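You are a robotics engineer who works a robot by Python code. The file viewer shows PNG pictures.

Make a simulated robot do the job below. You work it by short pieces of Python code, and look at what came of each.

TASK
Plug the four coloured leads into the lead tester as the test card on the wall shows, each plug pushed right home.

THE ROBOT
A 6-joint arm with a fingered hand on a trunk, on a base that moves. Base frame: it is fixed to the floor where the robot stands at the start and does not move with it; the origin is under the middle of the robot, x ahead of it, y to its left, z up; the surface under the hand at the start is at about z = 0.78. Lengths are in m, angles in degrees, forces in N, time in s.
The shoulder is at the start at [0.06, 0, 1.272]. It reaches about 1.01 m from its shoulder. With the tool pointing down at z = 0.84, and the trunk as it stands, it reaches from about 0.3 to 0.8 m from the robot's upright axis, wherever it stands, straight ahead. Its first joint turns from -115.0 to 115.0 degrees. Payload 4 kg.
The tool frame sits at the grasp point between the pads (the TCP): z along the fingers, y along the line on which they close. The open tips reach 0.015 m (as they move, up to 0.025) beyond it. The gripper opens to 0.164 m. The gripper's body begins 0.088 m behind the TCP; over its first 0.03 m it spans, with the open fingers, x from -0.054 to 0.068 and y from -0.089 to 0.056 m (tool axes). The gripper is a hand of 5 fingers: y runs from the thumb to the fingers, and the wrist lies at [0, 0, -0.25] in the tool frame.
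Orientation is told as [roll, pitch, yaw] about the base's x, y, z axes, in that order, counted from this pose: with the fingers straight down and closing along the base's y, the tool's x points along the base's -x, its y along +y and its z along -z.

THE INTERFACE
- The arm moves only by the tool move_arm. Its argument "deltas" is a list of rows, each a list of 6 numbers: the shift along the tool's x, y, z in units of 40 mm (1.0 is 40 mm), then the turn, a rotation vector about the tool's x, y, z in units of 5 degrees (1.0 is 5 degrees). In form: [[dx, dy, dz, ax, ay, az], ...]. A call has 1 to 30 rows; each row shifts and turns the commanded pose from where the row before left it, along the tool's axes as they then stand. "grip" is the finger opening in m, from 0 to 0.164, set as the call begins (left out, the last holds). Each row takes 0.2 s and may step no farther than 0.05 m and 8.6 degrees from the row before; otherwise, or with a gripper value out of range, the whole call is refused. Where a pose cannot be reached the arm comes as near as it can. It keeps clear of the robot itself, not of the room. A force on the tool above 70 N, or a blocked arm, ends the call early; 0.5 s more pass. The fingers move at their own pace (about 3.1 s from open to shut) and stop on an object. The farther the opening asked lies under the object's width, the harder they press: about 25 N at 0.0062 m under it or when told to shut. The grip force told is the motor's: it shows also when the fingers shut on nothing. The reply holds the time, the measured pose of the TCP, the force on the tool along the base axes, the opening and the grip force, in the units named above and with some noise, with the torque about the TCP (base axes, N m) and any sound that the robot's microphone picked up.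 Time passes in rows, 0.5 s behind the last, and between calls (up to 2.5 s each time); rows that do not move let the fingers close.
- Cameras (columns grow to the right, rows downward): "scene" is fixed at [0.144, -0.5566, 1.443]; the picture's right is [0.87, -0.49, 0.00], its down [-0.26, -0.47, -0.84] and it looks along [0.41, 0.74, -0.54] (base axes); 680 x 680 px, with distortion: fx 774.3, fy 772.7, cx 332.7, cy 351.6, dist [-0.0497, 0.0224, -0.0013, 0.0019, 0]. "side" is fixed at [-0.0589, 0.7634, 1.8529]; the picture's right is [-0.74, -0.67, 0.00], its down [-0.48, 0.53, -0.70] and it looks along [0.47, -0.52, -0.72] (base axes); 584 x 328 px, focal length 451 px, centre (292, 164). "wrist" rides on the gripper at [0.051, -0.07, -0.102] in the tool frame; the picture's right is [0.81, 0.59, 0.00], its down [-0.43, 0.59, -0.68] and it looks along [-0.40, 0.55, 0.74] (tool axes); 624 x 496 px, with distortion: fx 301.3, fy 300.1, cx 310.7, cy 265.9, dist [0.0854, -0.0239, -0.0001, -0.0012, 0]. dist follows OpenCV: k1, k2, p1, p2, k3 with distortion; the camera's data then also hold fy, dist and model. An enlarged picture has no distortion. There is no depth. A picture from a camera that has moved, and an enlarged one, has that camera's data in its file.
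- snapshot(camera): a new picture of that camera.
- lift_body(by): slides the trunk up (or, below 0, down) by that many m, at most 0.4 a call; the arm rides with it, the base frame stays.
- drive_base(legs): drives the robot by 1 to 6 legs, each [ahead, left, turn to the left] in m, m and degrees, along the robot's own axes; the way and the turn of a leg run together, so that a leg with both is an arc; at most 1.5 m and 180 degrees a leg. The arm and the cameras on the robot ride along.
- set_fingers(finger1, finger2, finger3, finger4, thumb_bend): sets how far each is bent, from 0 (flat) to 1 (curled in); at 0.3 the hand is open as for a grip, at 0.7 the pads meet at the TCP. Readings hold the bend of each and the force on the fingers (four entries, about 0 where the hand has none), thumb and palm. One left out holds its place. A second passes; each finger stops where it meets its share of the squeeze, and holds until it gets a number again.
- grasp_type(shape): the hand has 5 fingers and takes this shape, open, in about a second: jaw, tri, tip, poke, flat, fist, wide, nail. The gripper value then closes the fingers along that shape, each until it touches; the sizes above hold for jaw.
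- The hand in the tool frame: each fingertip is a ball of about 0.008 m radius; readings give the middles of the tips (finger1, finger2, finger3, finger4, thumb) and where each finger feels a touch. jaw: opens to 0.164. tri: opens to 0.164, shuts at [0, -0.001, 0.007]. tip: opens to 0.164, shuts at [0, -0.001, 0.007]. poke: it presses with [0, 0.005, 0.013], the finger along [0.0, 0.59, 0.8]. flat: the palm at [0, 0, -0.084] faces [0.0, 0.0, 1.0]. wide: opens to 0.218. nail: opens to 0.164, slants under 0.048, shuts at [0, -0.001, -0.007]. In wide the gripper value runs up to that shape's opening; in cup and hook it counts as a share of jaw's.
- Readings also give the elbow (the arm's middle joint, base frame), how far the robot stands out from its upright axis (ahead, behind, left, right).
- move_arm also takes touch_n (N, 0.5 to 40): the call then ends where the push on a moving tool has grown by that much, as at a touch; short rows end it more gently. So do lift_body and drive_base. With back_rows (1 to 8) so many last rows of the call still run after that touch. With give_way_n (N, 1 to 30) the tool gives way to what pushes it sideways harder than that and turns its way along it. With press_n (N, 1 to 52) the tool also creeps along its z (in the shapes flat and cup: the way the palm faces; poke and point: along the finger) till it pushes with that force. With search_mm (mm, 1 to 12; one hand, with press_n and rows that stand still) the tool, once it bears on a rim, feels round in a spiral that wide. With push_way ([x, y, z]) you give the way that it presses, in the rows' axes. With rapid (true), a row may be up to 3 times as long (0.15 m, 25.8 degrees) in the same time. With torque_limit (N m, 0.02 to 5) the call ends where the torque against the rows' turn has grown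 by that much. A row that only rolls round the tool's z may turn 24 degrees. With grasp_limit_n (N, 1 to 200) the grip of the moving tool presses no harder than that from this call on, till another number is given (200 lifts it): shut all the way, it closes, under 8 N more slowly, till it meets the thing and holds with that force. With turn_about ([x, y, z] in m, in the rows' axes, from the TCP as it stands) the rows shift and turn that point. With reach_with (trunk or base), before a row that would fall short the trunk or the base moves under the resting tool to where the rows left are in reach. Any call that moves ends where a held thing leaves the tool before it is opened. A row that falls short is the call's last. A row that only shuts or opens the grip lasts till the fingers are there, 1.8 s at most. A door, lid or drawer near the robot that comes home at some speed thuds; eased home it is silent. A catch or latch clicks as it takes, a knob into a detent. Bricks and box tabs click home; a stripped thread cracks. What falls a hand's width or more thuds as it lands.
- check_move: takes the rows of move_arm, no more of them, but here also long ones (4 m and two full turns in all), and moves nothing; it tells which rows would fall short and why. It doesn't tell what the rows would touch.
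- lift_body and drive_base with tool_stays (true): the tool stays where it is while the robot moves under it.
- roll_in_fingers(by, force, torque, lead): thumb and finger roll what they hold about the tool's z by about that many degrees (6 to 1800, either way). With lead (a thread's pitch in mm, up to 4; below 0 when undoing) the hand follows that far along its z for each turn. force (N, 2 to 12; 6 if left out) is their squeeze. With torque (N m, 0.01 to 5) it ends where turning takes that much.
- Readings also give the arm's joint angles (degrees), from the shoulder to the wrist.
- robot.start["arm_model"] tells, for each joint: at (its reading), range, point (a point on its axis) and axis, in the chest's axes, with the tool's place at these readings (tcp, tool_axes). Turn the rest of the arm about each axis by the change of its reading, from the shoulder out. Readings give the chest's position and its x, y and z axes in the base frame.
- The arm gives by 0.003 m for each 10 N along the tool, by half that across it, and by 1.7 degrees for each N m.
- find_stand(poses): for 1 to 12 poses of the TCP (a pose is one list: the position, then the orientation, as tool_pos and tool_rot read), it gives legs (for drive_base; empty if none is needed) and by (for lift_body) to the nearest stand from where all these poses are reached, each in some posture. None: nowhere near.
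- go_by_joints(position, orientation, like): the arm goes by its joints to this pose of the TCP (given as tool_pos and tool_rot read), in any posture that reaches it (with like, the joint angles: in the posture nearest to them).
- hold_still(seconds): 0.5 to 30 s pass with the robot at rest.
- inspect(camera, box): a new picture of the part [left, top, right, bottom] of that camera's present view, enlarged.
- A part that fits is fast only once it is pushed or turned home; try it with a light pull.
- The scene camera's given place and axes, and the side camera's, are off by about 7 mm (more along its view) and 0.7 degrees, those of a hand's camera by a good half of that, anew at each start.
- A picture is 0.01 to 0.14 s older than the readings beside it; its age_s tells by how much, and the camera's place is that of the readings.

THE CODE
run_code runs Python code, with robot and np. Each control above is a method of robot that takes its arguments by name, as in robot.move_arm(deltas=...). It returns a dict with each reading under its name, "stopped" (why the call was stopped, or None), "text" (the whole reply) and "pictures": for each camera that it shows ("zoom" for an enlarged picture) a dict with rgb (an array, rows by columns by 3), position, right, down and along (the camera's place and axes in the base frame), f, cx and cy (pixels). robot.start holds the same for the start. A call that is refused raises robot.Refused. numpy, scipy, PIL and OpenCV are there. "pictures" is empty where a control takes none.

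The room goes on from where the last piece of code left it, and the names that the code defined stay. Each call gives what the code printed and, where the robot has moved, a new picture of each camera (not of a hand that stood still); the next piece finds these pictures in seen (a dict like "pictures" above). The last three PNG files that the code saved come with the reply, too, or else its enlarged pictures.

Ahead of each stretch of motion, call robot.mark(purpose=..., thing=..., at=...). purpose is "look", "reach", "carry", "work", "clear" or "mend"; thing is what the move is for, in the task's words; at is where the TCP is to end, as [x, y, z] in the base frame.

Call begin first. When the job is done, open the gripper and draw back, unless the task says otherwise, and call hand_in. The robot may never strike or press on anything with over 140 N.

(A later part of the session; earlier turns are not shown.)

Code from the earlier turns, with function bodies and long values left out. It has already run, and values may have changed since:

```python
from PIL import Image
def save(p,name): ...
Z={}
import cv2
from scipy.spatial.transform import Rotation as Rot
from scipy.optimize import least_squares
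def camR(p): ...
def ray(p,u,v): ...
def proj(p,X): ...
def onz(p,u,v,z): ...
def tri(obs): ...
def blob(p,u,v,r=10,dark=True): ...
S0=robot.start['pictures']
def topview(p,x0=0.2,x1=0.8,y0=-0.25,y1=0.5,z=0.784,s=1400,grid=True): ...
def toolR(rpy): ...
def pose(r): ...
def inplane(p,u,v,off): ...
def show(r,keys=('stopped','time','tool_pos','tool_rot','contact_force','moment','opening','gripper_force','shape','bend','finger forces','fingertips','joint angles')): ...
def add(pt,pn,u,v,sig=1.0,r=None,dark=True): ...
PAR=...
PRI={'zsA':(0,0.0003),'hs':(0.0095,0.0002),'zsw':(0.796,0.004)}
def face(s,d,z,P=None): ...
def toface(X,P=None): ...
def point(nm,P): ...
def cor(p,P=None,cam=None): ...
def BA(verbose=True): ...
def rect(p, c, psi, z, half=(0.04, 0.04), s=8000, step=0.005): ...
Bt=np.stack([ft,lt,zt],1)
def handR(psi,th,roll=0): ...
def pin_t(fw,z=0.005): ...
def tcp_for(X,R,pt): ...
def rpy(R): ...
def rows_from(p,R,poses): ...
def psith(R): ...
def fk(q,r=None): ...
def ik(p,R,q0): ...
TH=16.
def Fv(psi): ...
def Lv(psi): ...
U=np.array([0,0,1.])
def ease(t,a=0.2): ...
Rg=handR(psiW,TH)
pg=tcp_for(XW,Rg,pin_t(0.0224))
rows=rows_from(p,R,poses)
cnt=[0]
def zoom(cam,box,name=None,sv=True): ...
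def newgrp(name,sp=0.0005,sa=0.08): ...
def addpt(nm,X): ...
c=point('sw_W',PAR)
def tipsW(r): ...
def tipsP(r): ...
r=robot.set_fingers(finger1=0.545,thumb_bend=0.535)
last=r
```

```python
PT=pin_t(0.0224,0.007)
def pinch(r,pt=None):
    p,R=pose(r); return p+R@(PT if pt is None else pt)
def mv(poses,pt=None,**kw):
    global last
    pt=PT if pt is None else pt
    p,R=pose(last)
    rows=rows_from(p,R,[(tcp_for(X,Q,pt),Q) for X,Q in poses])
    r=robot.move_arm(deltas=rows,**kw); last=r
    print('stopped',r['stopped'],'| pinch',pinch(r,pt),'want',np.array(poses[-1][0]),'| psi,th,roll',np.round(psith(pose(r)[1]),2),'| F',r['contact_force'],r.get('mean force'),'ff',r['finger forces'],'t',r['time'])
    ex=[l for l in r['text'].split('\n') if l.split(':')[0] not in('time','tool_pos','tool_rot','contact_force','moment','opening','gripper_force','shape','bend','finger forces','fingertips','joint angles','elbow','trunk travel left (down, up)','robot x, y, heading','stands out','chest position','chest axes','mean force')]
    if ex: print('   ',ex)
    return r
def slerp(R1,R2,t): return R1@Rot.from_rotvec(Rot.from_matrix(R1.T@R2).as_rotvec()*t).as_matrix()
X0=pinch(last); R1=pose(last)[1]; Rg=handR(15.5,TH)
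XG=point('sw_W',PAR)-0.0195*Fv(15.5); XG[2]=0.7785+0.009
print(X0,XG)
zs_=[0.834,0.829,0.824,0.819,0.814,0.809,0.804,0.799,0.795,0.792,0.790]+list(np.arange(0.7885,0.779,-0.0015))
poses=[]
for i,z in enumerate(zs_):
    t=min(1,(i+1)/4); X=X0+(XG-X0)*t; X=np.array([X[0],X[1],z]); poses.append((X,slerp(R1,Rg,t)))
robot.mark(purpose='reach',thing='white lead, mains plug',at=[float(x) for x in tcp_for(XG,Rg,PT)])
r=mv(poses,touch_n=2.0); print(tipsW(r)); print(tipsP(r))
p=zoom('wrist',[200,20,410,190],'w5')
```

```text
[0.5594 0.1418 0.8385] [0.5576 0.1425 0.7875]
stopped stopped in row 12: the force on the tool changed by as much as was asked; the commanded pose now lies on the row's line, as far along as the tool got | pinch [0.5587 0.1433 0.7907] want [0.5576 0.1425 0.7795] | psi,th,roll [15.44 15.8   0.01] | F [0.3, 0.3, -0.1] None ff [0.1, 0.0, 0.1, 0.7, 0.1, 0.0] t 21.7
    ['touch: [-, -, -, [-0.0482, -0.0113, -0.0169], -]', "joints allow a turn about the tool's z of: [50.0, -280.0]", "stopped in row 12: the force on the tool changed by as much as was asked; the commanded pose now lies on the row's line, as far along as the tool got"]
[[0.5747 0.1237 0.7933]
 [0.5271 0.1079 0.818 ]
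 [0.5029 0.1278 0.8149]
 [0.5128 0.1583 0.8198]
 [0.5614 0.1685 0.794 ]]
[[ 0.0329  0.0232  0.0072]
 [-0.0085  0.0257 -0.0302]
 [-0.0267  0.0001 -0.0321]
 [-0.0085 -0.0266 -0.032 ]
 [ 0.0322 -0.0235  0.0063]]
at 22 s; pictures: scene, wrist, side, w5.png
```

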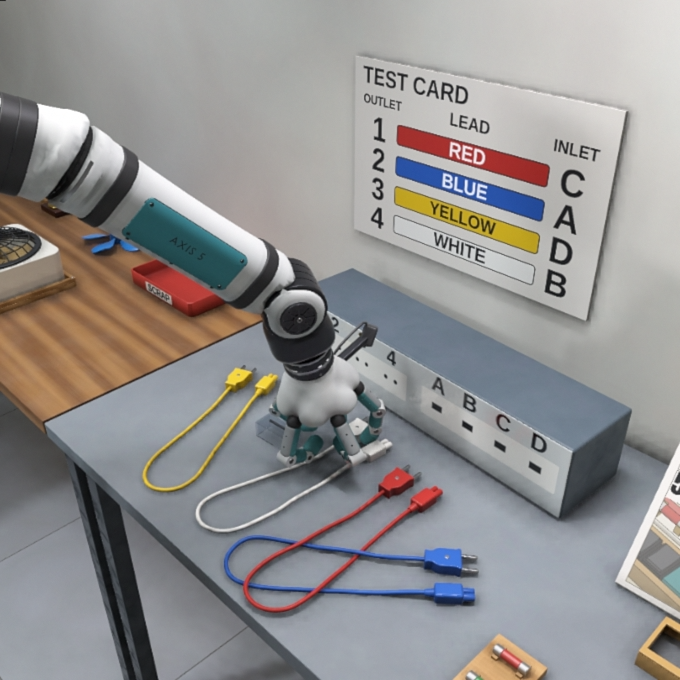

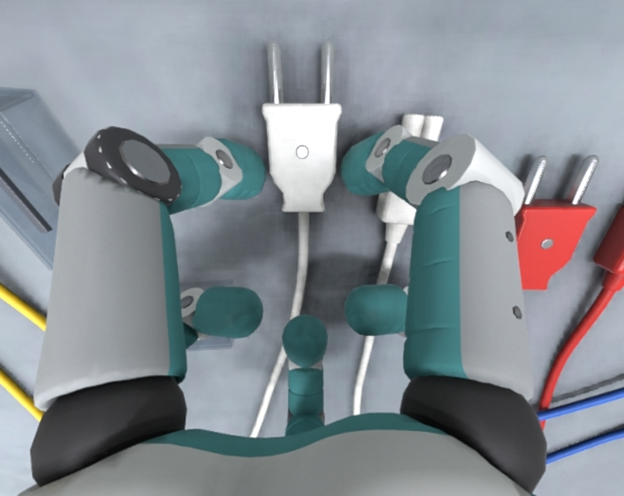

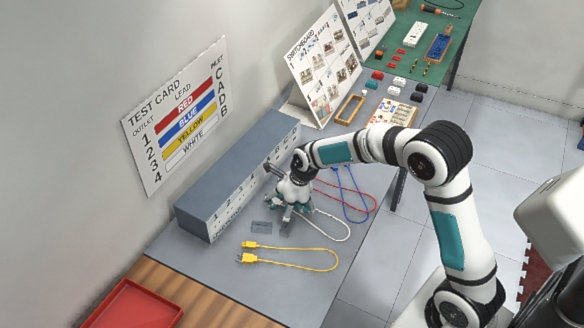

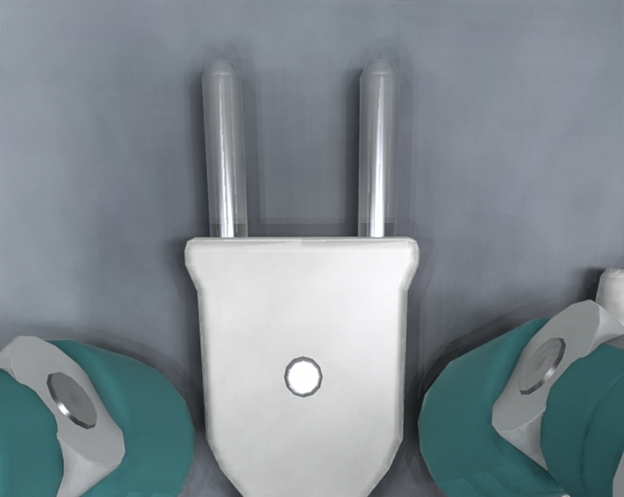

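```python
p,R=pose(last); print('touch pt',p+R@np.array([-0.0482,-0.0113,-0.0169]))
Z['w5']['grp']='w5'; newgrp('w5'); add('sw_W','w5',303.5,376.5,1); add('WpL','w5',220,76,2.5);add('WpR','w5',378.5,76,2.5)
SD=BA(False); print(point('sw_W',PAR),SD['zsw'],[round(PAR['wrist_%d'%j],4) for j in range(6)])
THM=9.
X0=pinch(last); XG=point('sw_W',PAR)-0.0195*Fv(15.5)
poses=[]
for i,z in enumerate([0.7905,0.790,0.789,0.788,0.787,0.786,0.785,0.784,0.783,0.782,0.781]):
    t=min(1,(i+1)/3); X=X0+(XG-X0)*t; poses.append((np.array([X[0],X[1],z]),handR(15.5,TH+(THM-TH)*t)))
r=mv(poses,touch_n=2.5); print(tipsW(r)); print(tipsP(r))
```

```text
touch pt [0.5017 0.1749 0.8023]
[0.5763 0.1481 0.794 ] 0.002652625072129415 [np.float64(0.0032), np.float64(0.0004), np.float64(-0.0024), np.float64(0.0028), np.float64(0.001), np.float64(0.0007)]
stopped stopped in row 9: the force on the tool changed by as much as was asked; the commanded pose now lies on the row's line, as far along as the tool got | pinch [0.5565 0.1439 0.7883] want [0.5576 0.1429 0.781 ] | psi,th,roll [15.66  9.29 -0.07] | F [-0.1, 1.0, 0.0] None ff [0.5, 0.0, 0.1, 0.0, 0.0, 0.0] t 23.9
    ['touch: [[0.0418, -0.0082, 0.0135], -, -, -, -]', "joints allow a turn about the tool's z of: [50.0, -290.0]", "stopped in row 9: the force on the tool changed by as much as was asked; the commanded pose now lies on the row's line, as far along as the tool got"]
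[[0.5724 0.1237 0.7909]
 [0.5282 0.1093 0.8201]
 [0.5037 0.129  0.819 ]
 [0.5136 0.1586 0.8215]
 [0.5593 0.1691 0.7906]]
[[ 0.0326  0.0238  0.0061]
 [-0.0085  0.0257 -0.0302]
 [-0.0267  0.0001 -0.0321]
 [-0.009  -0.0257 -0.0318]
 [ 0.0322 -0.0235  0.0063]]
at 24 s; pictures: scene, wrist, side
```

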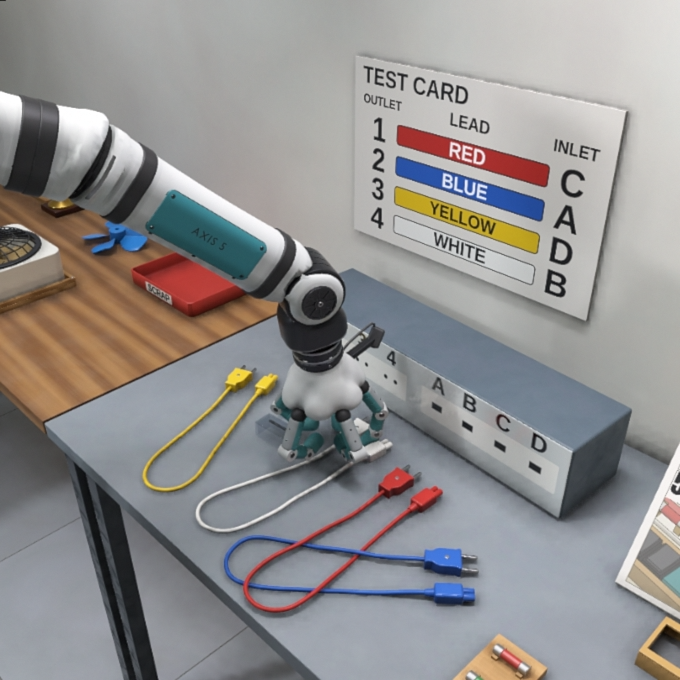

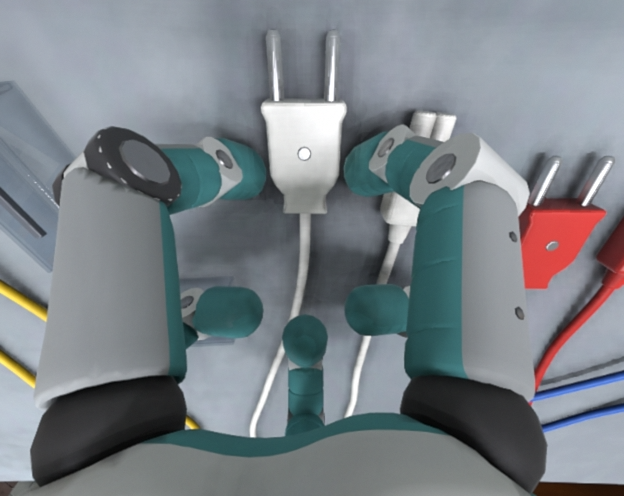

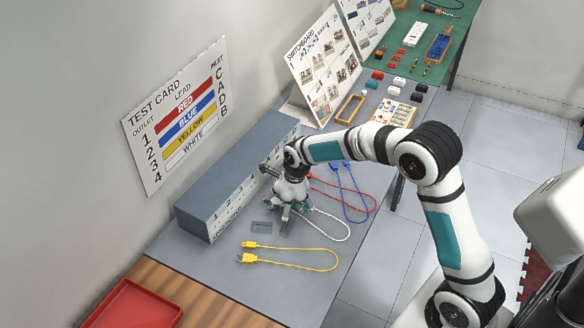

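```python
X=pinch(last)+0.0022*U+0.0005*Fv(15.5)
r=mv([(X,handR(15.5,THM))])
r=robot.set_fingers(finger1=0.7,thumb_bend=0.7); last=r; print(r['text']); print(tipsP(r))
p=zoom('wrist',[200,20,440,240],'w6')
```

```text
stopped None | pinch [0.5568 0.142  0.7891] want [0.557  0.144  0.7905] | psi,th,roll [15.66  9.23  0.01] | F [0.2, 0.1, 0.2] None ff [0.0, 0.0, 0.1, 0.0, 0.0, 0.0] t 24.6
    ["joints allow a turn about the tool's z of: [50.0, -290.0]"]
time: 25.9
tool_pos: [0.5368, 0.1381, 0.798]
tool_rot: [-8.5, 5.7, 141.3]
contact_force: [-0.2, 4.4, 12.3]
mean force: [-0.22, 2.2, 7.29]
moment: [0.43, -0.26, 0.07]
opening: 0.0163
gripper_force: 7.7
shape: fingers
bend: [0.61, 0.75, 0.75, 0.75, 0.31]
finger forces: [2.0, 0.0, 0.1, 0.0, 13.4, 0.1]
fingertips: [[0.0226, -0.0063, 0.0112], [0.0158, 0.022, -0.0302], [-0.0156, 0.0217, -0.0321], [-0.0261, -0.0078, -0.0318], [0.0004, -0.0279, 0.0137]]
touch: [[0.0188, -0.011, 0.0115], -, -, -, [-0.0031, -0.0289, 0.0217]]
joint angles: [3.6, 23.8, 0.0, 105.3, 5.8, 41.6, 120.4]
elbow: [0.1578, 0.145, 1.2713]
trunk travel left (down, up): [-0.491, 0.499]
robot x, y, heading: [-0.0791, 0.1559, -0.1]
stands out: [0.71, 0.344, 0.317, 0.316]
chest position: [-0.0801, 0.1591, 0.9627]
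chest axes: [[1.0, -0.0041, -0.0006], [0.0041, 1.0, -0.0012], [0.0006, 0.0012, 1.0]]
[[ 0.0184  0.0146  0.0112]
 [-0.0085  0.0257 -0.0302]
 [-0.0267  0.0001 -0.0321]
 [-0.009  -0.0257 -0.0318]
 [ 0.0228 -0.0161  0.0137]]
at 26 s; pictures: scene, wrist, side, w6.png
```

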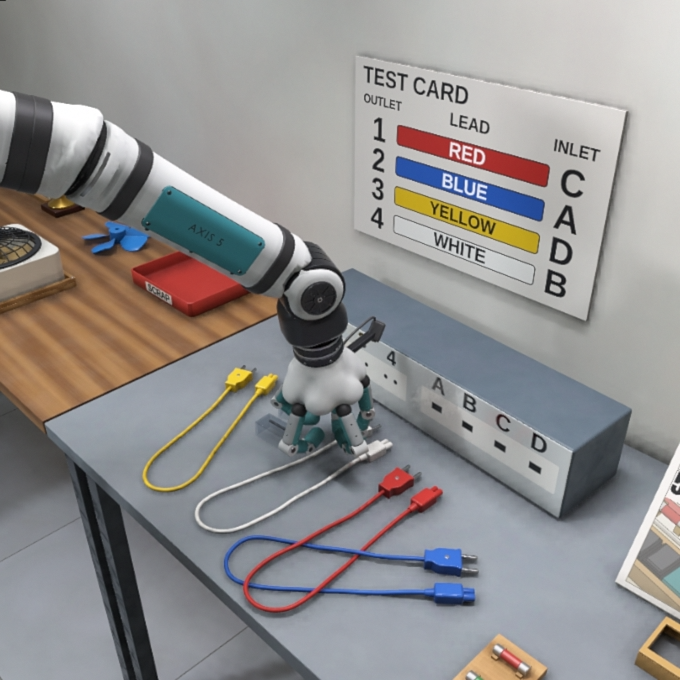

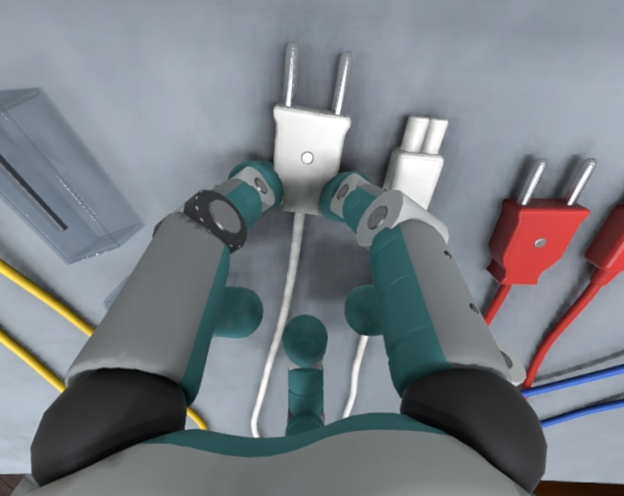

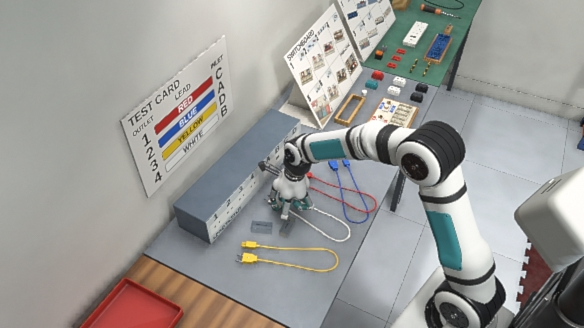

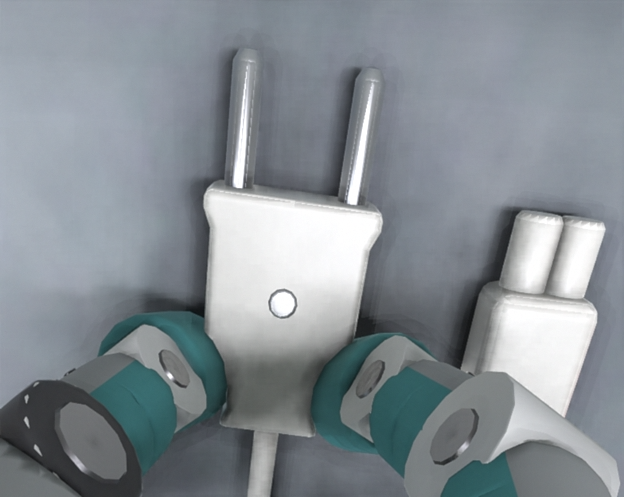

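```python
def rel(dw,n=1,**kw):
    # world shift, relative to the commanded pose
    global last
    R=pose(last)[1]; d=R.T@np.array(dw,float)/n/0.04
    rows=[[float(d[0]),float(d[1]),float(d[2]),0,0,0]]*n+[[0]*6]*kw.pop('rest',0)
    r=robot.move_arm(deltas=rows,**kw); last=r; brief(r); return r
def brief(r):
    print('stopped',r['stopped'],'| pinch',pinch(r),'sdz',toface(pinch(r)),'| psi,th,roll',np.round(psith(pose(r)[1]),2),'| F',r['contact_force'],r.get('mean force'),'M',r['moment'],'ff',r['finger forces'],'bend',r['bend'],'t',r['time'])
    ex=[l for l in r['text'].split('\n') if l.split(':')[0] not in('time','tool_pos','tool_rot','contact_force','moment','opening','gripper_force','shape','bend','finger forces','fingertips','joint angles','elbow','trunk travel left (down, up)','robot x, y, heading','stands out','chest position','chest axes','mean force',"joints allow a turn about the tool's z of")]
    if ex: print('   ',ex)
    print('    tips',tipsP(r)[[0,4]].ravel(),'z',tipsW(r)[[0,4],2])
r=rel([0,0,0.005],2,rest=2)
p=zoom('wrist',[200,20,440,240],'w6')
```

```text
stopped None | pinch [0.5574 0.1422 0.7977] sdz [0.2229 0.0894 0.7977] | psi,th,roll [15.66  9.14  0.32] | F [0.7, 1.1, 3.0] [0.31, 0.89, 3.2] M [0.12, -0.05, 0.02] ff [5.4, 0.0, 0.0, 0.0, 7.5, 0.1] bend [0.61, 0.75, 0.75, 0.75, 0.7] t 27.4
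    ['touch: [[0.0171, -0.0097, 0.0121], -, -, -, [0.0014, -0.0249, 0.0186]]']
    tips [ 0.0163  0.014   0.0122  0.0206 -0.0156  0.0155] z [0.7916 0.7892]
at 27 s; pictures: scene, wrist, side, w6.png
```

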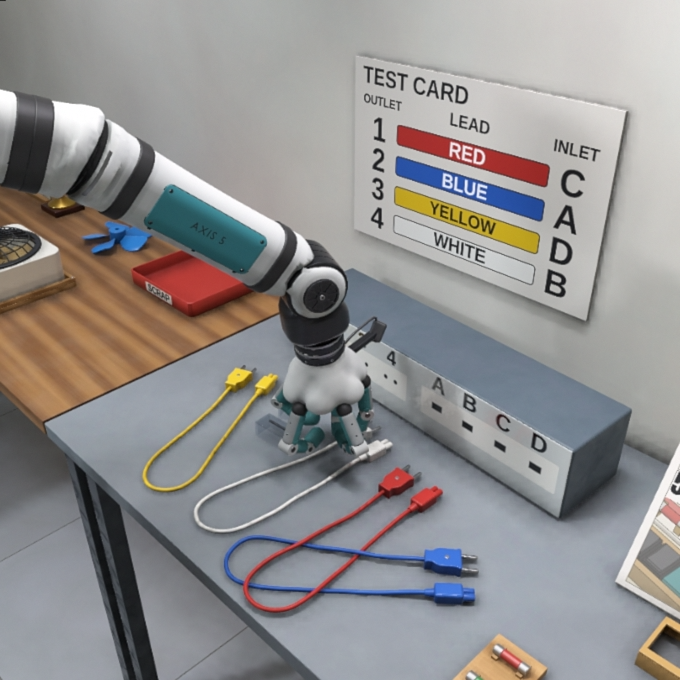

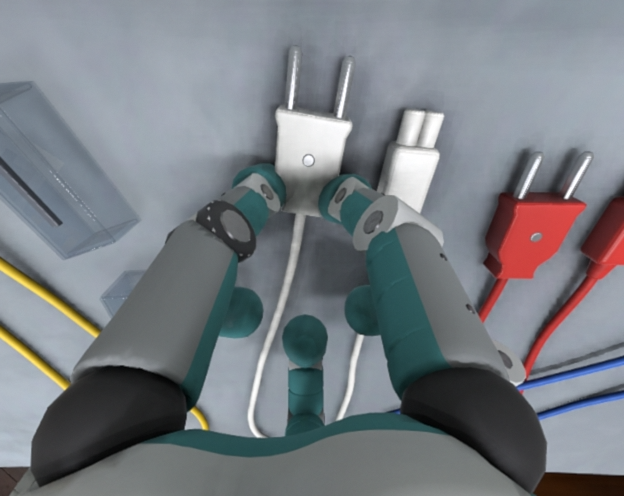

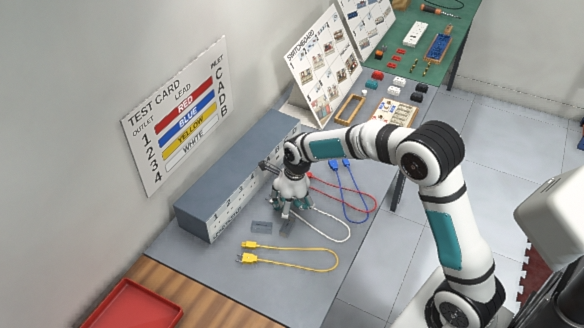

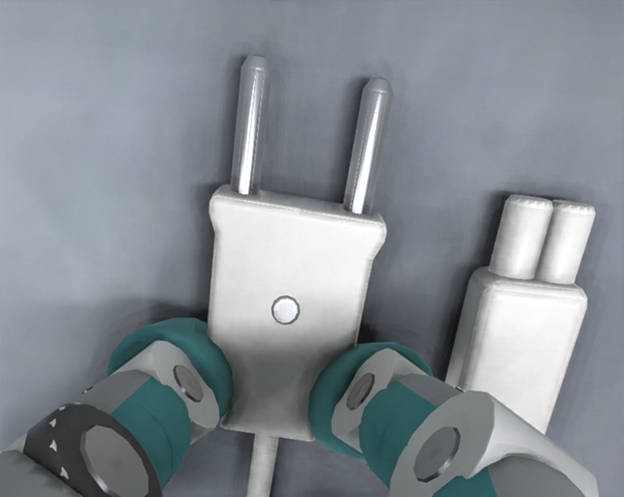

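```python
PRI['zsw']=(0.7965,0.001); SD=BA(False); print({k:round(PAR[k],4) for k in('ox','oy','ang','zs','ztop','s1','pitch','sA','pitch2','zsw')})
PSI=np.degrees(PAR['ang'])
PG=pin_t(0.0185,0.014)   # where the tips hold the neck
X0=pinch(last,PG); R1=pose(last)[1]; print(X0,toface(X0))
Rg=handR(PSI+8,9.1); so=lambda i:PAR['s1']+(i-1)*PAR['pitch']
X1=face(so(4),0.072,PAR['zs']+0.001)
robot.mark(purpose='carry',thing='white lead, mains plug to outlet 4',at=[float(x) for x in tcp_for(face(so(4),0.034,PAR['zs']),Rg,PG)])
N=8; poses=[]
for i in range(1,N+1):
    e=float(ease(i/N,0.35)); e2=float(ease((i/N-0.2)/0.8,0.4)); X=X0+(X1-X0)*e2; X[2]=X0[2]+(X1[2]-X0[2])*e
    poses.append((X,slerp(R1,Rg,e2)))
r=mv(poses,PG); brief(r)
def zoomat(cam,X,half,name=None,sv=True):
    p=cor(seen_pic(cam),cam=cam); u,v=proj(p,X)[0]; H,W=p['rgb'].shape[:2]; hv=half*H/W
    return zoom(cam,[max(0,u-half),max(0,v-hv),min(W,u+half),min(H,v+hv)],name,sv)
def seen_pic(cam): return S0[cam] if cam!='wrist' else robot.snapshot(camera='wrist')['pictures']['wrist']
zoom('wrist',[190,0,430,200],'w7'); zoomat('scene',face(so(4),0.025,PAR['zs']),56,'c7'); zoomat('side',face(so(4),0.025,PAR['zs']),48,'s7')
```

```text
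{'ox': np.float64(0.6023), 'oy': np.float64(0.3776), 'ang': np.float64(0.1919), 'zs': np.float64(0.837), 'ztop': np.float64(0.8879), 's1': np.float64(0.0373), 'pitch': np.float64(0.0579), 'sA': np.float64(0.2969), 'pitch2': np.float64(0.052), 'zsw': np.float64(0.7962)}
[0.5547 0.1415 0.7902] [0.2227 0.0917 0.7902]
stopped None | pinch [0.5727 0.1562 0.8353] want [0.5718 0.1569 0.838 ] | psi,th,roll [18.73  8.99 -0.16] | F [0.6, 0.1, -0.4] None ff [5.5, 0.0, 0.0, 0.0, 5.4, 0.0] t 29.3
    ['touch: [[0.0172, -0.0092, 0.0129], -, -, -, [0.0051, -0.0218, 0.0154]]', "joints allow a turn about the tool's z of: [50.0, -290.0]"]
stopped None | pinch [0.5753 0.1571 0.8428] sdz [0.2113 0.0686 0.8428] | psi,th,roll [18.73  8.99 -0.16] | F [0.6, 0.1, -0.4] None M [-0.05, -0.01, 0.01] ff [5.5, 0.0, 0.0, 0.0, 5.4, 0.0] bend [0.61, 0.75, 0.75, 0.75, 0.7] t 29.3
    ['touch: [[0.0172, -0.0092, 0.0129], -, -, -, [0.0051, -0.0218, 0.0154]]']
    tips [ 0.0163  0.014   0.0122  0.02   -0.0144  0.0152] z [0.8367 0.8343]
at 29 s; pictures: scene, wrist, side, w7.png, c7.png, s7.png
```

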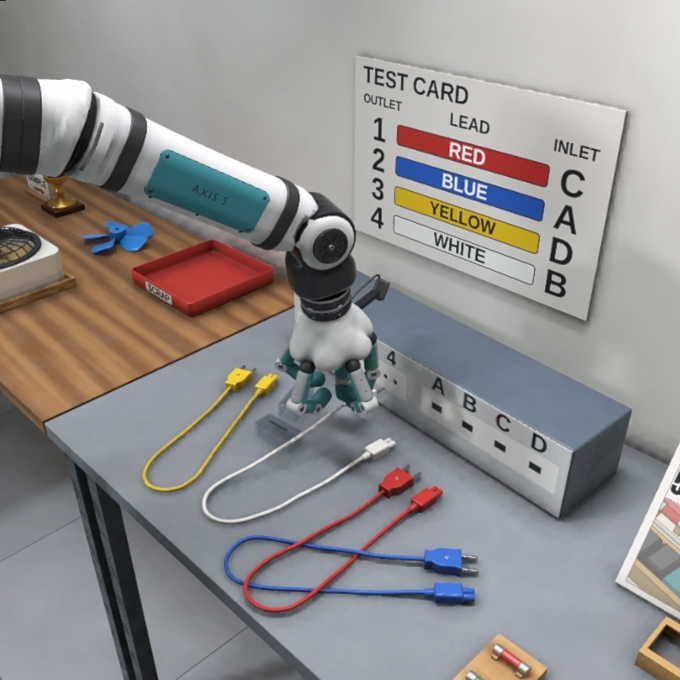

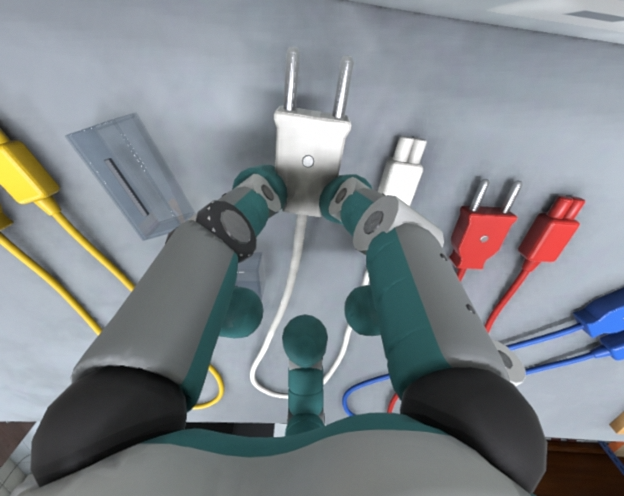

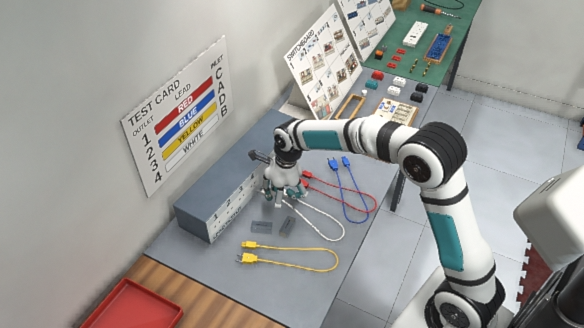

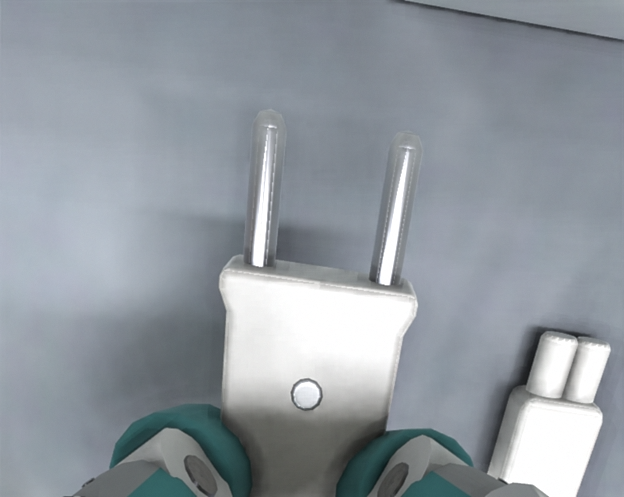

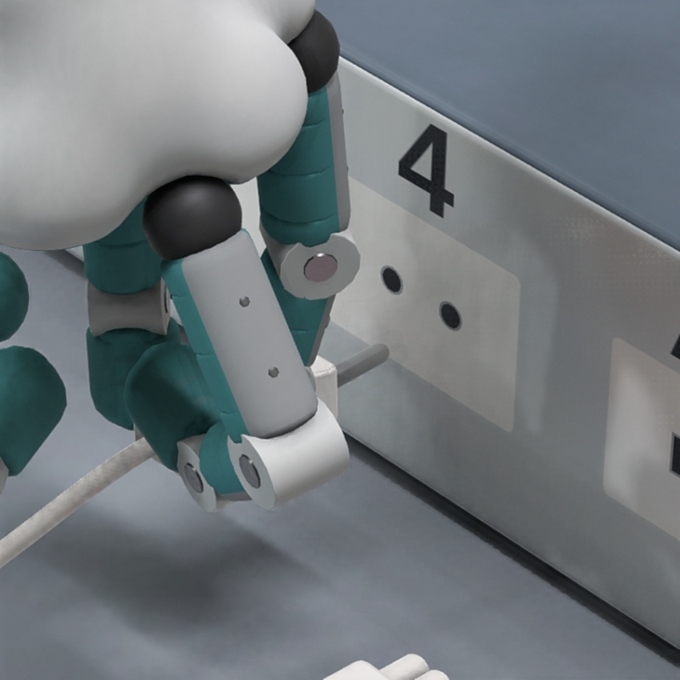

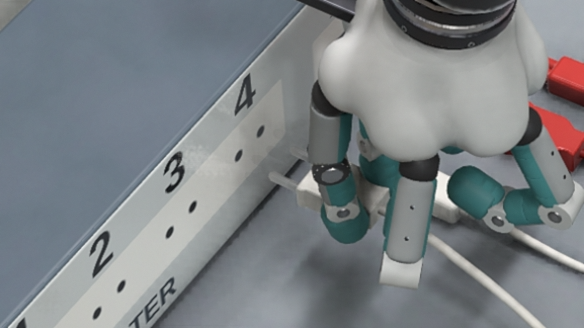

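```python
zoom('wrist',[520,0,624,83],'w7b')
c=point('sw_W',PAR); 
for n in('WpL','WpR'):
    d=point(n,PAR)-c; print(n,d@Fv(15.5),d@Lv(15.5),d[2])
MM=dict(pL=(0.0180,0.0095,0),pR=(0.0180,-0.0095,0),sw=(-0.0155,0,0.0076),bL=(0,0.0095,0),bR=(0,-0.0095,0))
def plugR(psi,pit,rol): return Rot.from_euler('ZYX',[psi,-pit,rol],degrees=True).as_matrix()
def fitplug(obs,model,X0,psi0,prior=(5,5),verbose=True,zfix=None):
    C={o[1]:cor(Z[o[1]]) for o in obs}
    def f(x):
        R=plugR(*x[3:]); out=[]
        for o in obs:
            nm,pn,u,v=o[:4]; s=o[4] if len(o)>4 else 1.5
            out+=list((proj(C[pn],x[:3]/1000+R@np.array(model[nm]))[0]-(u,v))/s)
        out+=[x[4]/prior[0],x[5]/prior[1]]
        if zfix is not None: out.append((x[2]/1000-zfix)/0.0003)
        return np.array(out)
    r=least_squares(f,np.r_[np.array(X0)*1000,psi0,0,0]); x=r.x
    sd=np.sqrt(np.diag(np.linalg.pinv(r.jac.T@r.jac)))
    if verbose: print('front centre',x[:3]/1000,'sdz',toface(x[:3]/1000),'psi,pitch,roll',x[3:].round(2),'sd',sd.round(2),'\n res',r.fun.round(1))
    return x[:3]/1000,plugR(*x[3:])
Z['w7']['grp']='w7';Z['w7b']['grp']='w7'; newgrp('w7')
Xp,Rp=fitplug([('pL','w7',269,127),('pR','w7',405,148),('sw','w7',307,394),('pR','c7',378,354),('pL','s7',274,177),('pR','s7',295,151,3)],MM,face(so(4),0.04,0.837),11)
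for n in('pL','pR'): print(n,toface(Xp+Rp@np.array(MM[n])))
print(so(4)-0.0095,so(4)+0.0095,PAR['zs'])
print(proj(cor(Z['c7']),[point('h6',PAR),point('h7',PAR)]),blob(Z['c7'],391,279,22),blob(Z['c7'],450,315,22))
print(proj(cor(Z['s7']),[point('h6',PAR),point('h7',PAR)]),blob(Z['s7'],238,156,9),blob(Z['s7'],260,131,9))
print(proj(cor(Z['w7b']),[point('A',PAR)]))
```

```text
WpL 0.032585606828782865 0.009524222860741434 -0.00781322872147494
WpR 0.03256437035156617 -0.009343588393054108 -0.00808983799383478
front centre [0.6037 0.164  0.8325] sdz [0.2099 0.0394 0.8325] psi,pitch,roll [12.14  8.49 -2.95] sd [0.12 0.21 0.66 0.63 2.33 2.61] 
 res [-0.1 -0.3  0.7 -0.5 -0.   0.7 -1.1  0.3 -0.5  0.2 -0.2  0.1  1.7 -0.6]
pL [0.2001 0.0217 0.8347]
pR [0.2191 0.0215 0.8356]
0.2013629179201544 0.22036291792015442 0.8370148929121439
[[391.3013 279.4428]
 [449.9033 315.4332]] (np.float64(391.4396619855886), np.float64(279.73570002735386)) (np.float64(450.01313239105343), np.float64(315.7302088551081))
[[238.2396 155.2364]
 [260.0582 130.9879]] (np.float64(238.22454107776338), np.float64(155.2741919590067)) (np.float64(260.035347985348), np.float64(131.08919413919415))
[[494.1036  91.4521]]
at 29 s; pictures: w7b.png
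```

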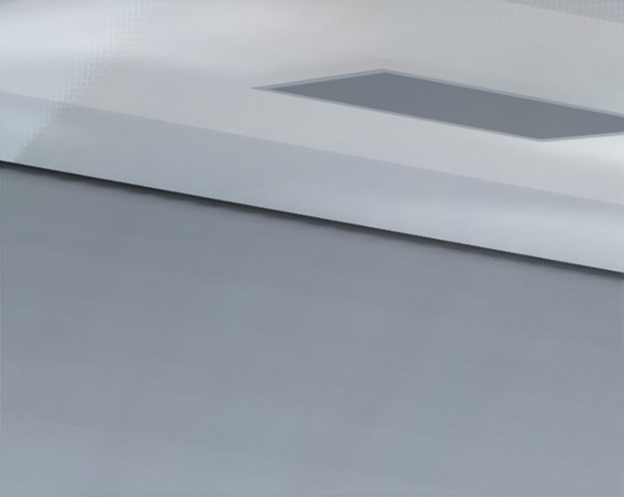

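```python
add('A','w7b',463,105,4); SD=BA(False); print({k:round(PAR[k],4) for k in PAR if k in('ox','oy','ang','zs','sA') or k[:2]=='w7' or k[:5]=='wrist'})
MM=dict(pL=(0.0171,0.0095,0),pR=(0.0171,-0.0095,0),sw=(-0.0155,0,0.0079),bL=(0,0.0095,0),bR=(0,-0.0095,0),cab=(-0.040,0,0))
half=[(0,0.0143),(-0.003,0.0143),(-0.006,0.0132),(-0.024,0.0132),(-0.032,0.0083),(-0.036,0.0083),(-0.0398,0.009)]
outl=half+[(u,-v) for u,v in half[::-1]]; outl.append(outl[0])
WM=[[(u,v,w) for u,v in outl] for w in(0.007,-0.007)]+[[(u,v,0.007),(u,v,-0.007)] for u,v in(outl[0],outl[6],outl[7],outl[13])]+[[(0,v,0),(0.0193,v,0)] for v in(0.0095,-0.0095)]+[[(-0.04,0,0),(-0.055,0,0)]]
def overlay(pn,X,R,wire,name,up=1,crop=None,extra=None):
    p=cor(Z[pn]); im=np.ascontiguousarray(np.asarray(p['rgb']).astype(np.uint8)); o=np.zeros(2)
    if crop: im=np.ascontiguousarray(im[crop[1]:crop[3],crop[0]:crop[2]]); o=np.array(crop[:2])
    if up!=1: im=cv2.resize(im,None,fx=up,fy=up,interpolation=cv2.INTER_CUBIC)
    for L in wire:
        uv=(proj(p,X+np.array(L)@R.T)-o+0.5)*up-0.5
        cv2.polylines(im,[np.round(uv*16).astype(np.int32)],False,(255,0,255),1,cv2.LINE_AA,4)
    if extra is not None:
        for uv in (proj(p,extra)-o+0.5)*up-0.5: cv2.drawMarker(im,tuple(int(round(x)) for x in uv),(0,255,0),cv2.MARKER_CROSS,8,1)
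    Image.fromarray(im).save(name+'.png')
Xp,Rp=fitplug([('pL','w7',269,127),('pR','w7',405,148),('sw','w7',307,394),('pR','c7',378,354),('pL','s7',274,177),('pR','s7',295,151,3)],MM,face(so(4),0.04,0.837),11)
overlay('w7',Xp,Rp,WM,'o1'); overlay('c7',Xp,Rp,WM,'o2',2,(80,260,480,520)); overlay('s7',Xp,Rp,WM,'o3',3,(220,110,460,270))
```

```text
{'ox': np.float64(0.602), 'oy': np.float64(0.3779), 'ang': np.float64(0.1921), 'zs': np.float64(0.837), 'sA': np.float64(0.2971), 'wrist_0': np.float64(0.0031), 'wrist_1': np.float64(0.002), 'wrist_2': np.float64(-0.0045), 'wrist_3': np.float64(0.0022), 'wrist_4': np.float64(-0.0004), 'wrist_5': np.float64(0.0004), 'w7_0': np.float64(0.0002), 'w7_1': np.float64(-0.0001), 'w7_2': np.float64(-0.0002), 'w7_3': np.float64(-0.0002), 'w7_4': np.float64(-0.0004), 'w7_5': np.float64(-0.0001)}
front centre [0.6045 0.1641 0.8356] sdz [0.2103 0.0384 0.8356] psi,pitch,roll [11.65 -0.44 -1.75] sd [0.1  0.18 1.52 0.53 4.97 1.97] 
 res [-0.2  0.6 -0.1  0.3 -0.  -0.6  0.4  0.  -0.7 -0.8 -0.3 -0.2 -0.1 -0.4]
at 29 s; pictures: o1.png, o2.png, o3.png
```

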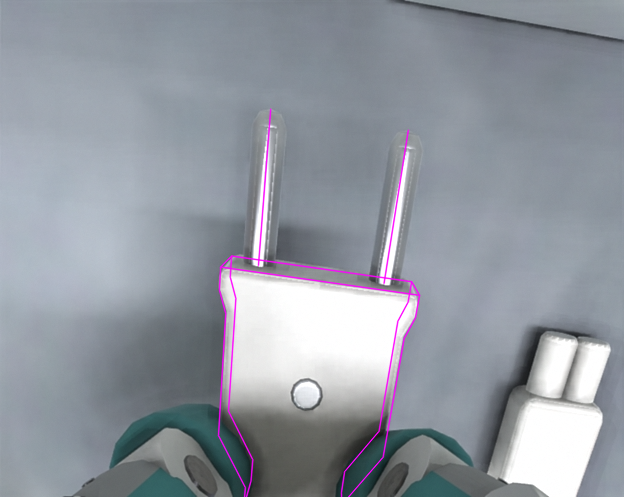

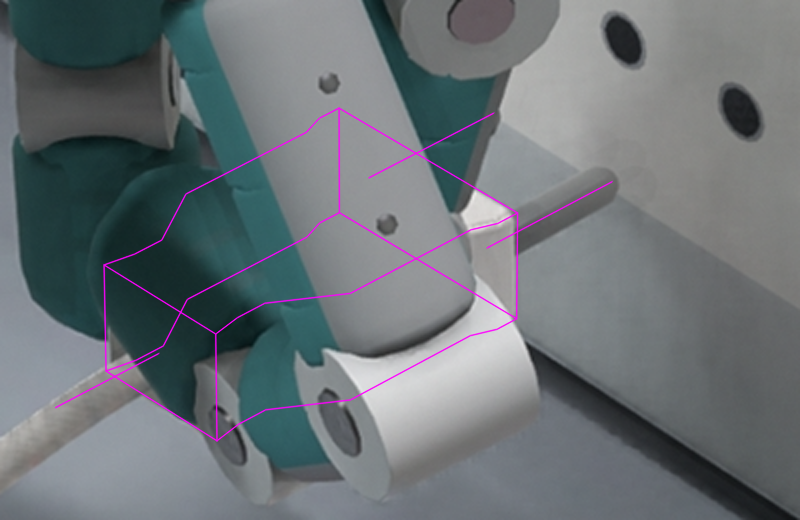

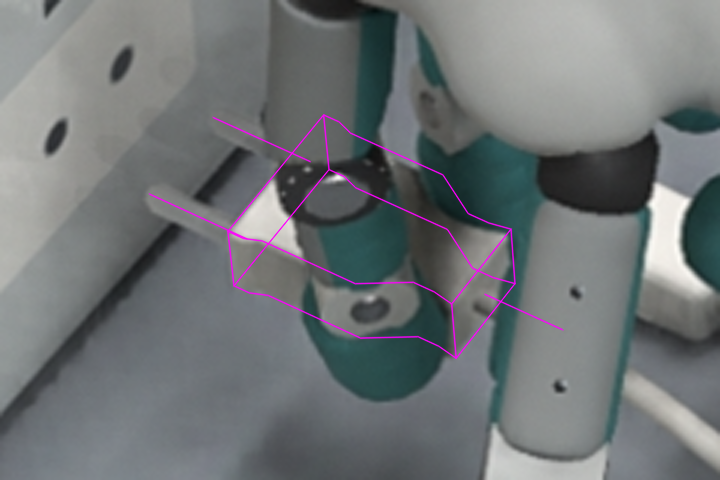

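```python
PSI=np.degrees(PAR['ang']); Nn=Fv(PSI); Ss=-Lv(PSI)
tipc=Xp+Rp@np.array([0.0193,0,0]); print(toface(tipc))
goal=face(so(4),0.003,PAR['zs']); d=goal-tipc; print(d@Nn,d@Ss,d[2])
p0,Ra=pose(last); plug_t=(Ra.T@(Xp-p0),Ra.T@Rp)
r=rel(d,4)
zoom('wrist',[230,0,410,143],'w8'); zoomat('scene',face(so(4),0.012,PAR['zs']),56,'c8'); zoomat('side',face(so(4),0.015,PAR['zs']),48,'s8')
```

```text
[0.2101 0.0191 0.8355]
0.016067629975488478 0.0009456361575864192 0.0015408153800654523
stopped None | pinch [0.5904 0.1598 0.8444] sdz [0.2118 0.053  0.8444] | psi,th,roll [18.72  8.79 -0.06] | F [0.2, -0.7, 0.4] None M [-0.01, 0.03, 0.02] ff [5.6, 0.0, 0.0, 0.1, 5.4, 0.0] bend [0.61, 0.75, 0.75, 0.75, 0.7] t 30.4
    ['touch: [[0.0171, -0.009, 0.0122], -, -, -, [0.0055, -0.0216, 0.0153]]']
    tips [ 0.0163  0.014   0.0122  0.02   -0.0144  0.0152] z [0.8384 0.8359]
at 30 s; pictures: scene, wrist, side, w8.png, c8.png, s8.png
```

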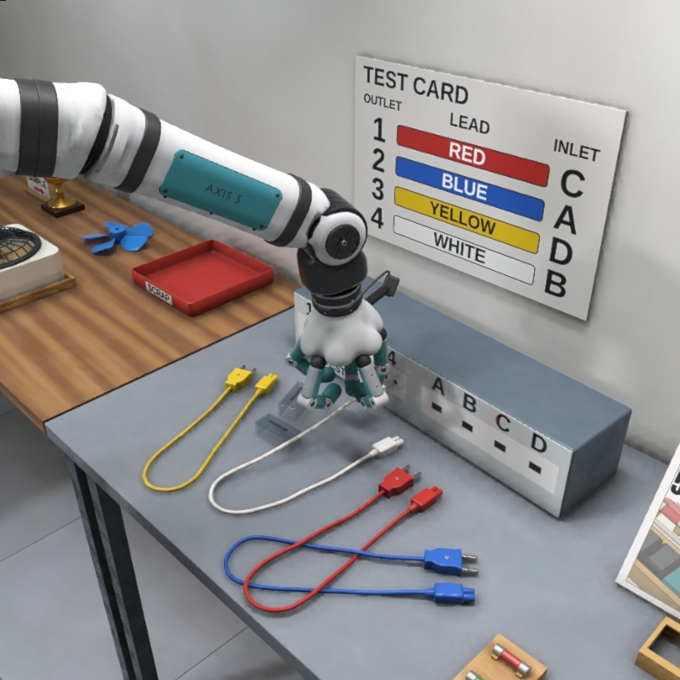

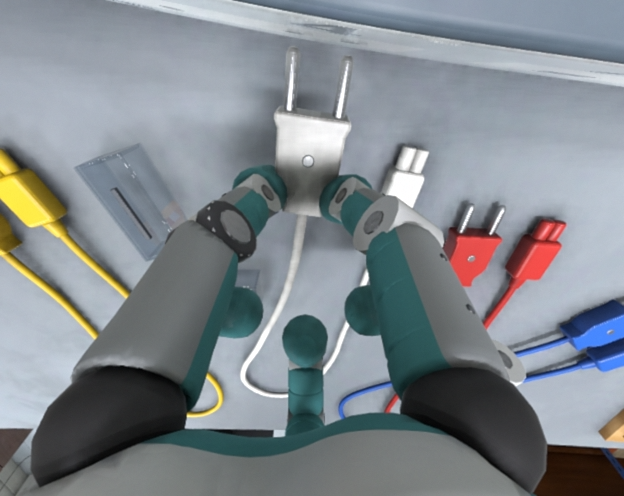

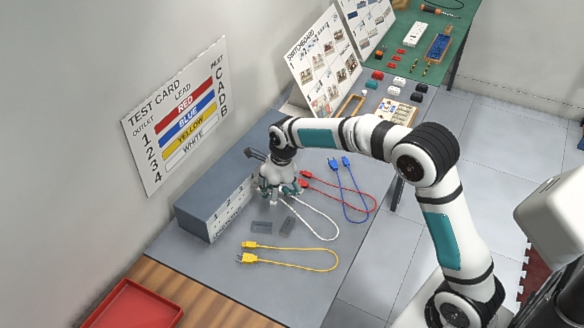

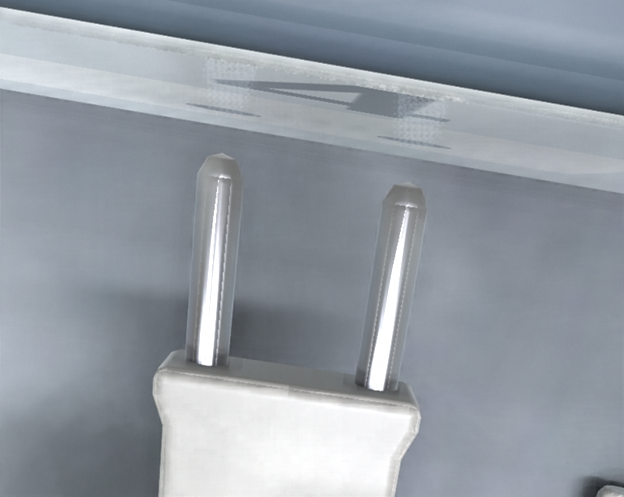

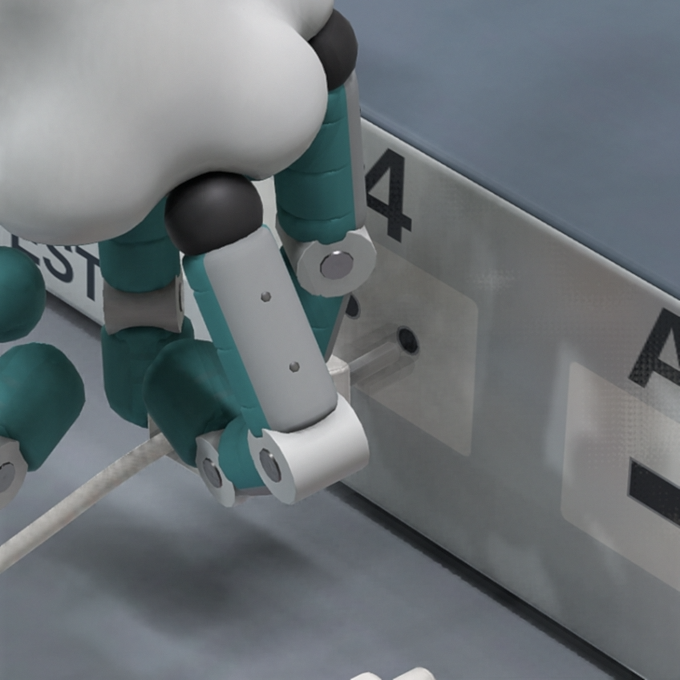

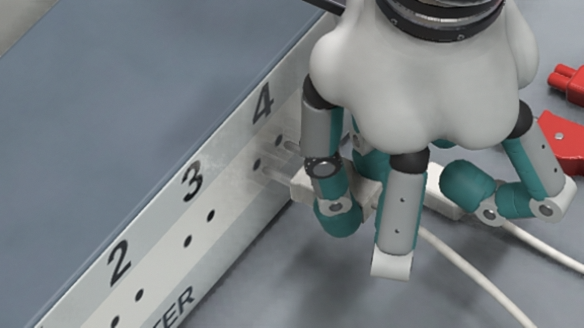

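```python
Z['w8']['grp']='w8'; newgrp('w8')
print(proj(cor(Z['w8']),[point('h6',PAR),point('h7',PAR)]))
add('h6','w8',222,109,3); add('h7','w8',413,143,3); SD=BA(False); print({k:round(PAR[k],4) for k in PAR if k in('ox','oy','ang','zs','sA','hs','s1','pitch') or k[:2]=='w8' or k[:5]=='wrist'})
p1,Ra=pose(last); Xq=p1+Ra@plug_t[0]; Rq=Ra@plug_t[1]; print('pred',toface(Xq+Rq@np.array([0.0193,0,0])))
H=np.array([point('h6',PAR),point('h7',PAR)])
overlay('w8',Xq,Rq,WM,'o1',extra=H); overlay('c8',Xq,Rq,WM,'o2',5,(320,290,460,410),extra=H); overlay('s8',Xq,Rq,WM,'o3',7,(235,125,335,205),extra=H)
```

```text
[[235.887  119.864 ]
 [425.7881 151.7318]]
{'ox': np.float64(0.6018), 'oy': np.float64(0.3782), 'ang': np.float64(0.1931), 'zs': np.float64(0.8369), 's1': np.float64(0.0373), 'pitch': np.float64(0.0579), 'hs': np.float64(0.0095), 'sA': np.float64(0.2972), 'wrist_0': np.float64(0.0034), 'wrist_1': np.float64(0.0019), 'wrist_2': np.float64(-0.0041), 'wrist_3': np.float64(0.0023), 'wrist_4': np.float64(-0.0002), 'wrist_5': np.float64(0.0017), 'w8_0': np.float64(0.0007), 'w8_1': np.float64(0.0003), 'w8_2': np.float64(0.0002), 'w8_3': np.float64(0.0004), 'w8_4': np.float64(-0.0005), 'w8_5': np.float64(-0.0003)}
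pred [0.2107 0.0039 0.8369]
at 30 s; pictures: o1.png, o2.png, o3.png
```

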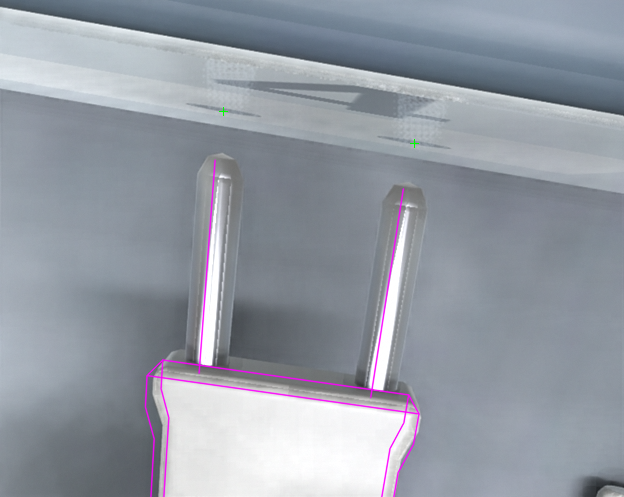

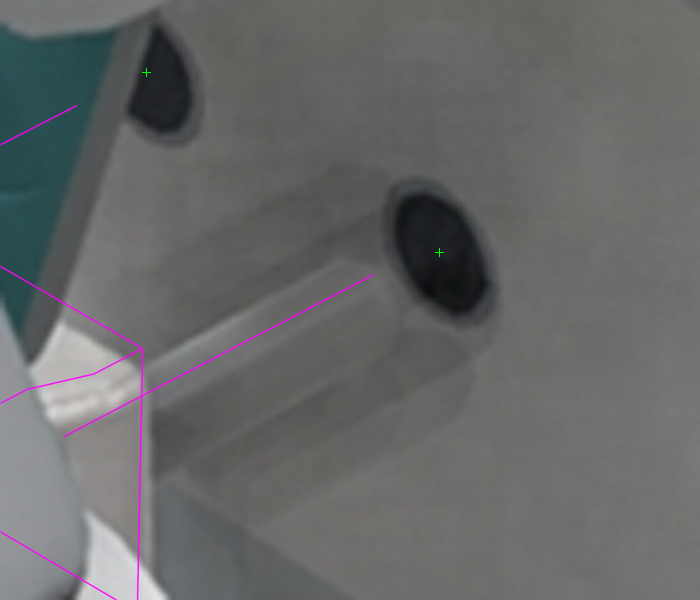

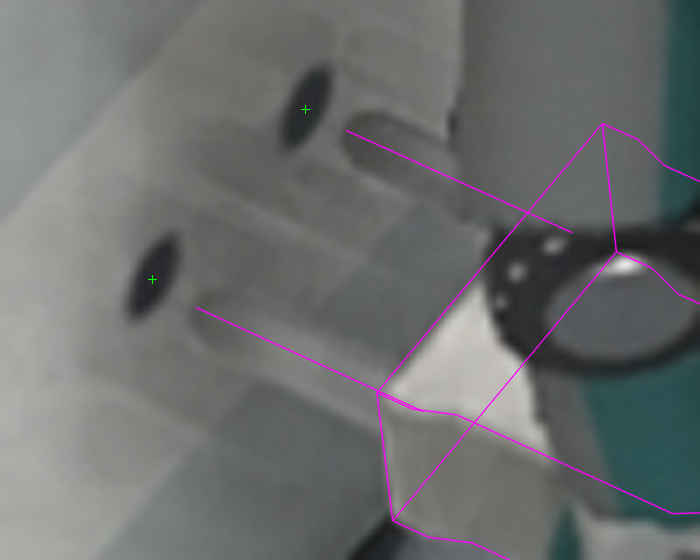

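```python
def relw(steps,**kw):
    global last
    R=pose(last)[1]
    rows=[[float(x) for x in R.T@np.array(d,float)/0.04]+[0,0,0] for d in steps]
    r=robot.move_arm(deltas=rows,**kw); last=r; brief(r); return r
robot.mark(purpose='work',thing='white lead, mains plug into outlet 4',at=[float(x) for x in pose(last)[0]+0.024*Nn])
r=relw([0.0008*U-0.0003*Ss+0.001*Nn]+[0.002*Nn]*12,touch_n=12)
zoom('wrist',[200,20,440,211],'w9'); zoomat('scene',face(so(4),0.012,PAR['zs']),56,'c9'); zoomat('side',face(so(4),0.015,PAR['zs']),48,'s9')
```

```text
stopped None | pinch [0.6114 0.1658 0.8434] sdz [0.2102 0.0313 0.8434] | psi,th,roll [18.99  8.49 -0.15] | F [-11.0, 0.2, 1.8] None M [0.03, 0.12, 0.13] ff [8.3, 0.0, 0.0, 0.0, 12.6, 0.1] bend [0.62, 0.75, 0.75, 0.75, 0.7] t 33.3
    ['touch: [[0.0178, -0.0045, 0.011], -, -, -, [0.0045, -0.0189, 0.0141]]']
    tips [ 0.0133  0.0163  0.0123  0.0167 -0.0121  0.0132] z [0.8368 0.8364]
at 33 s; pictures: scene, wrist, side, w9.png, c9.png, s9.png
```

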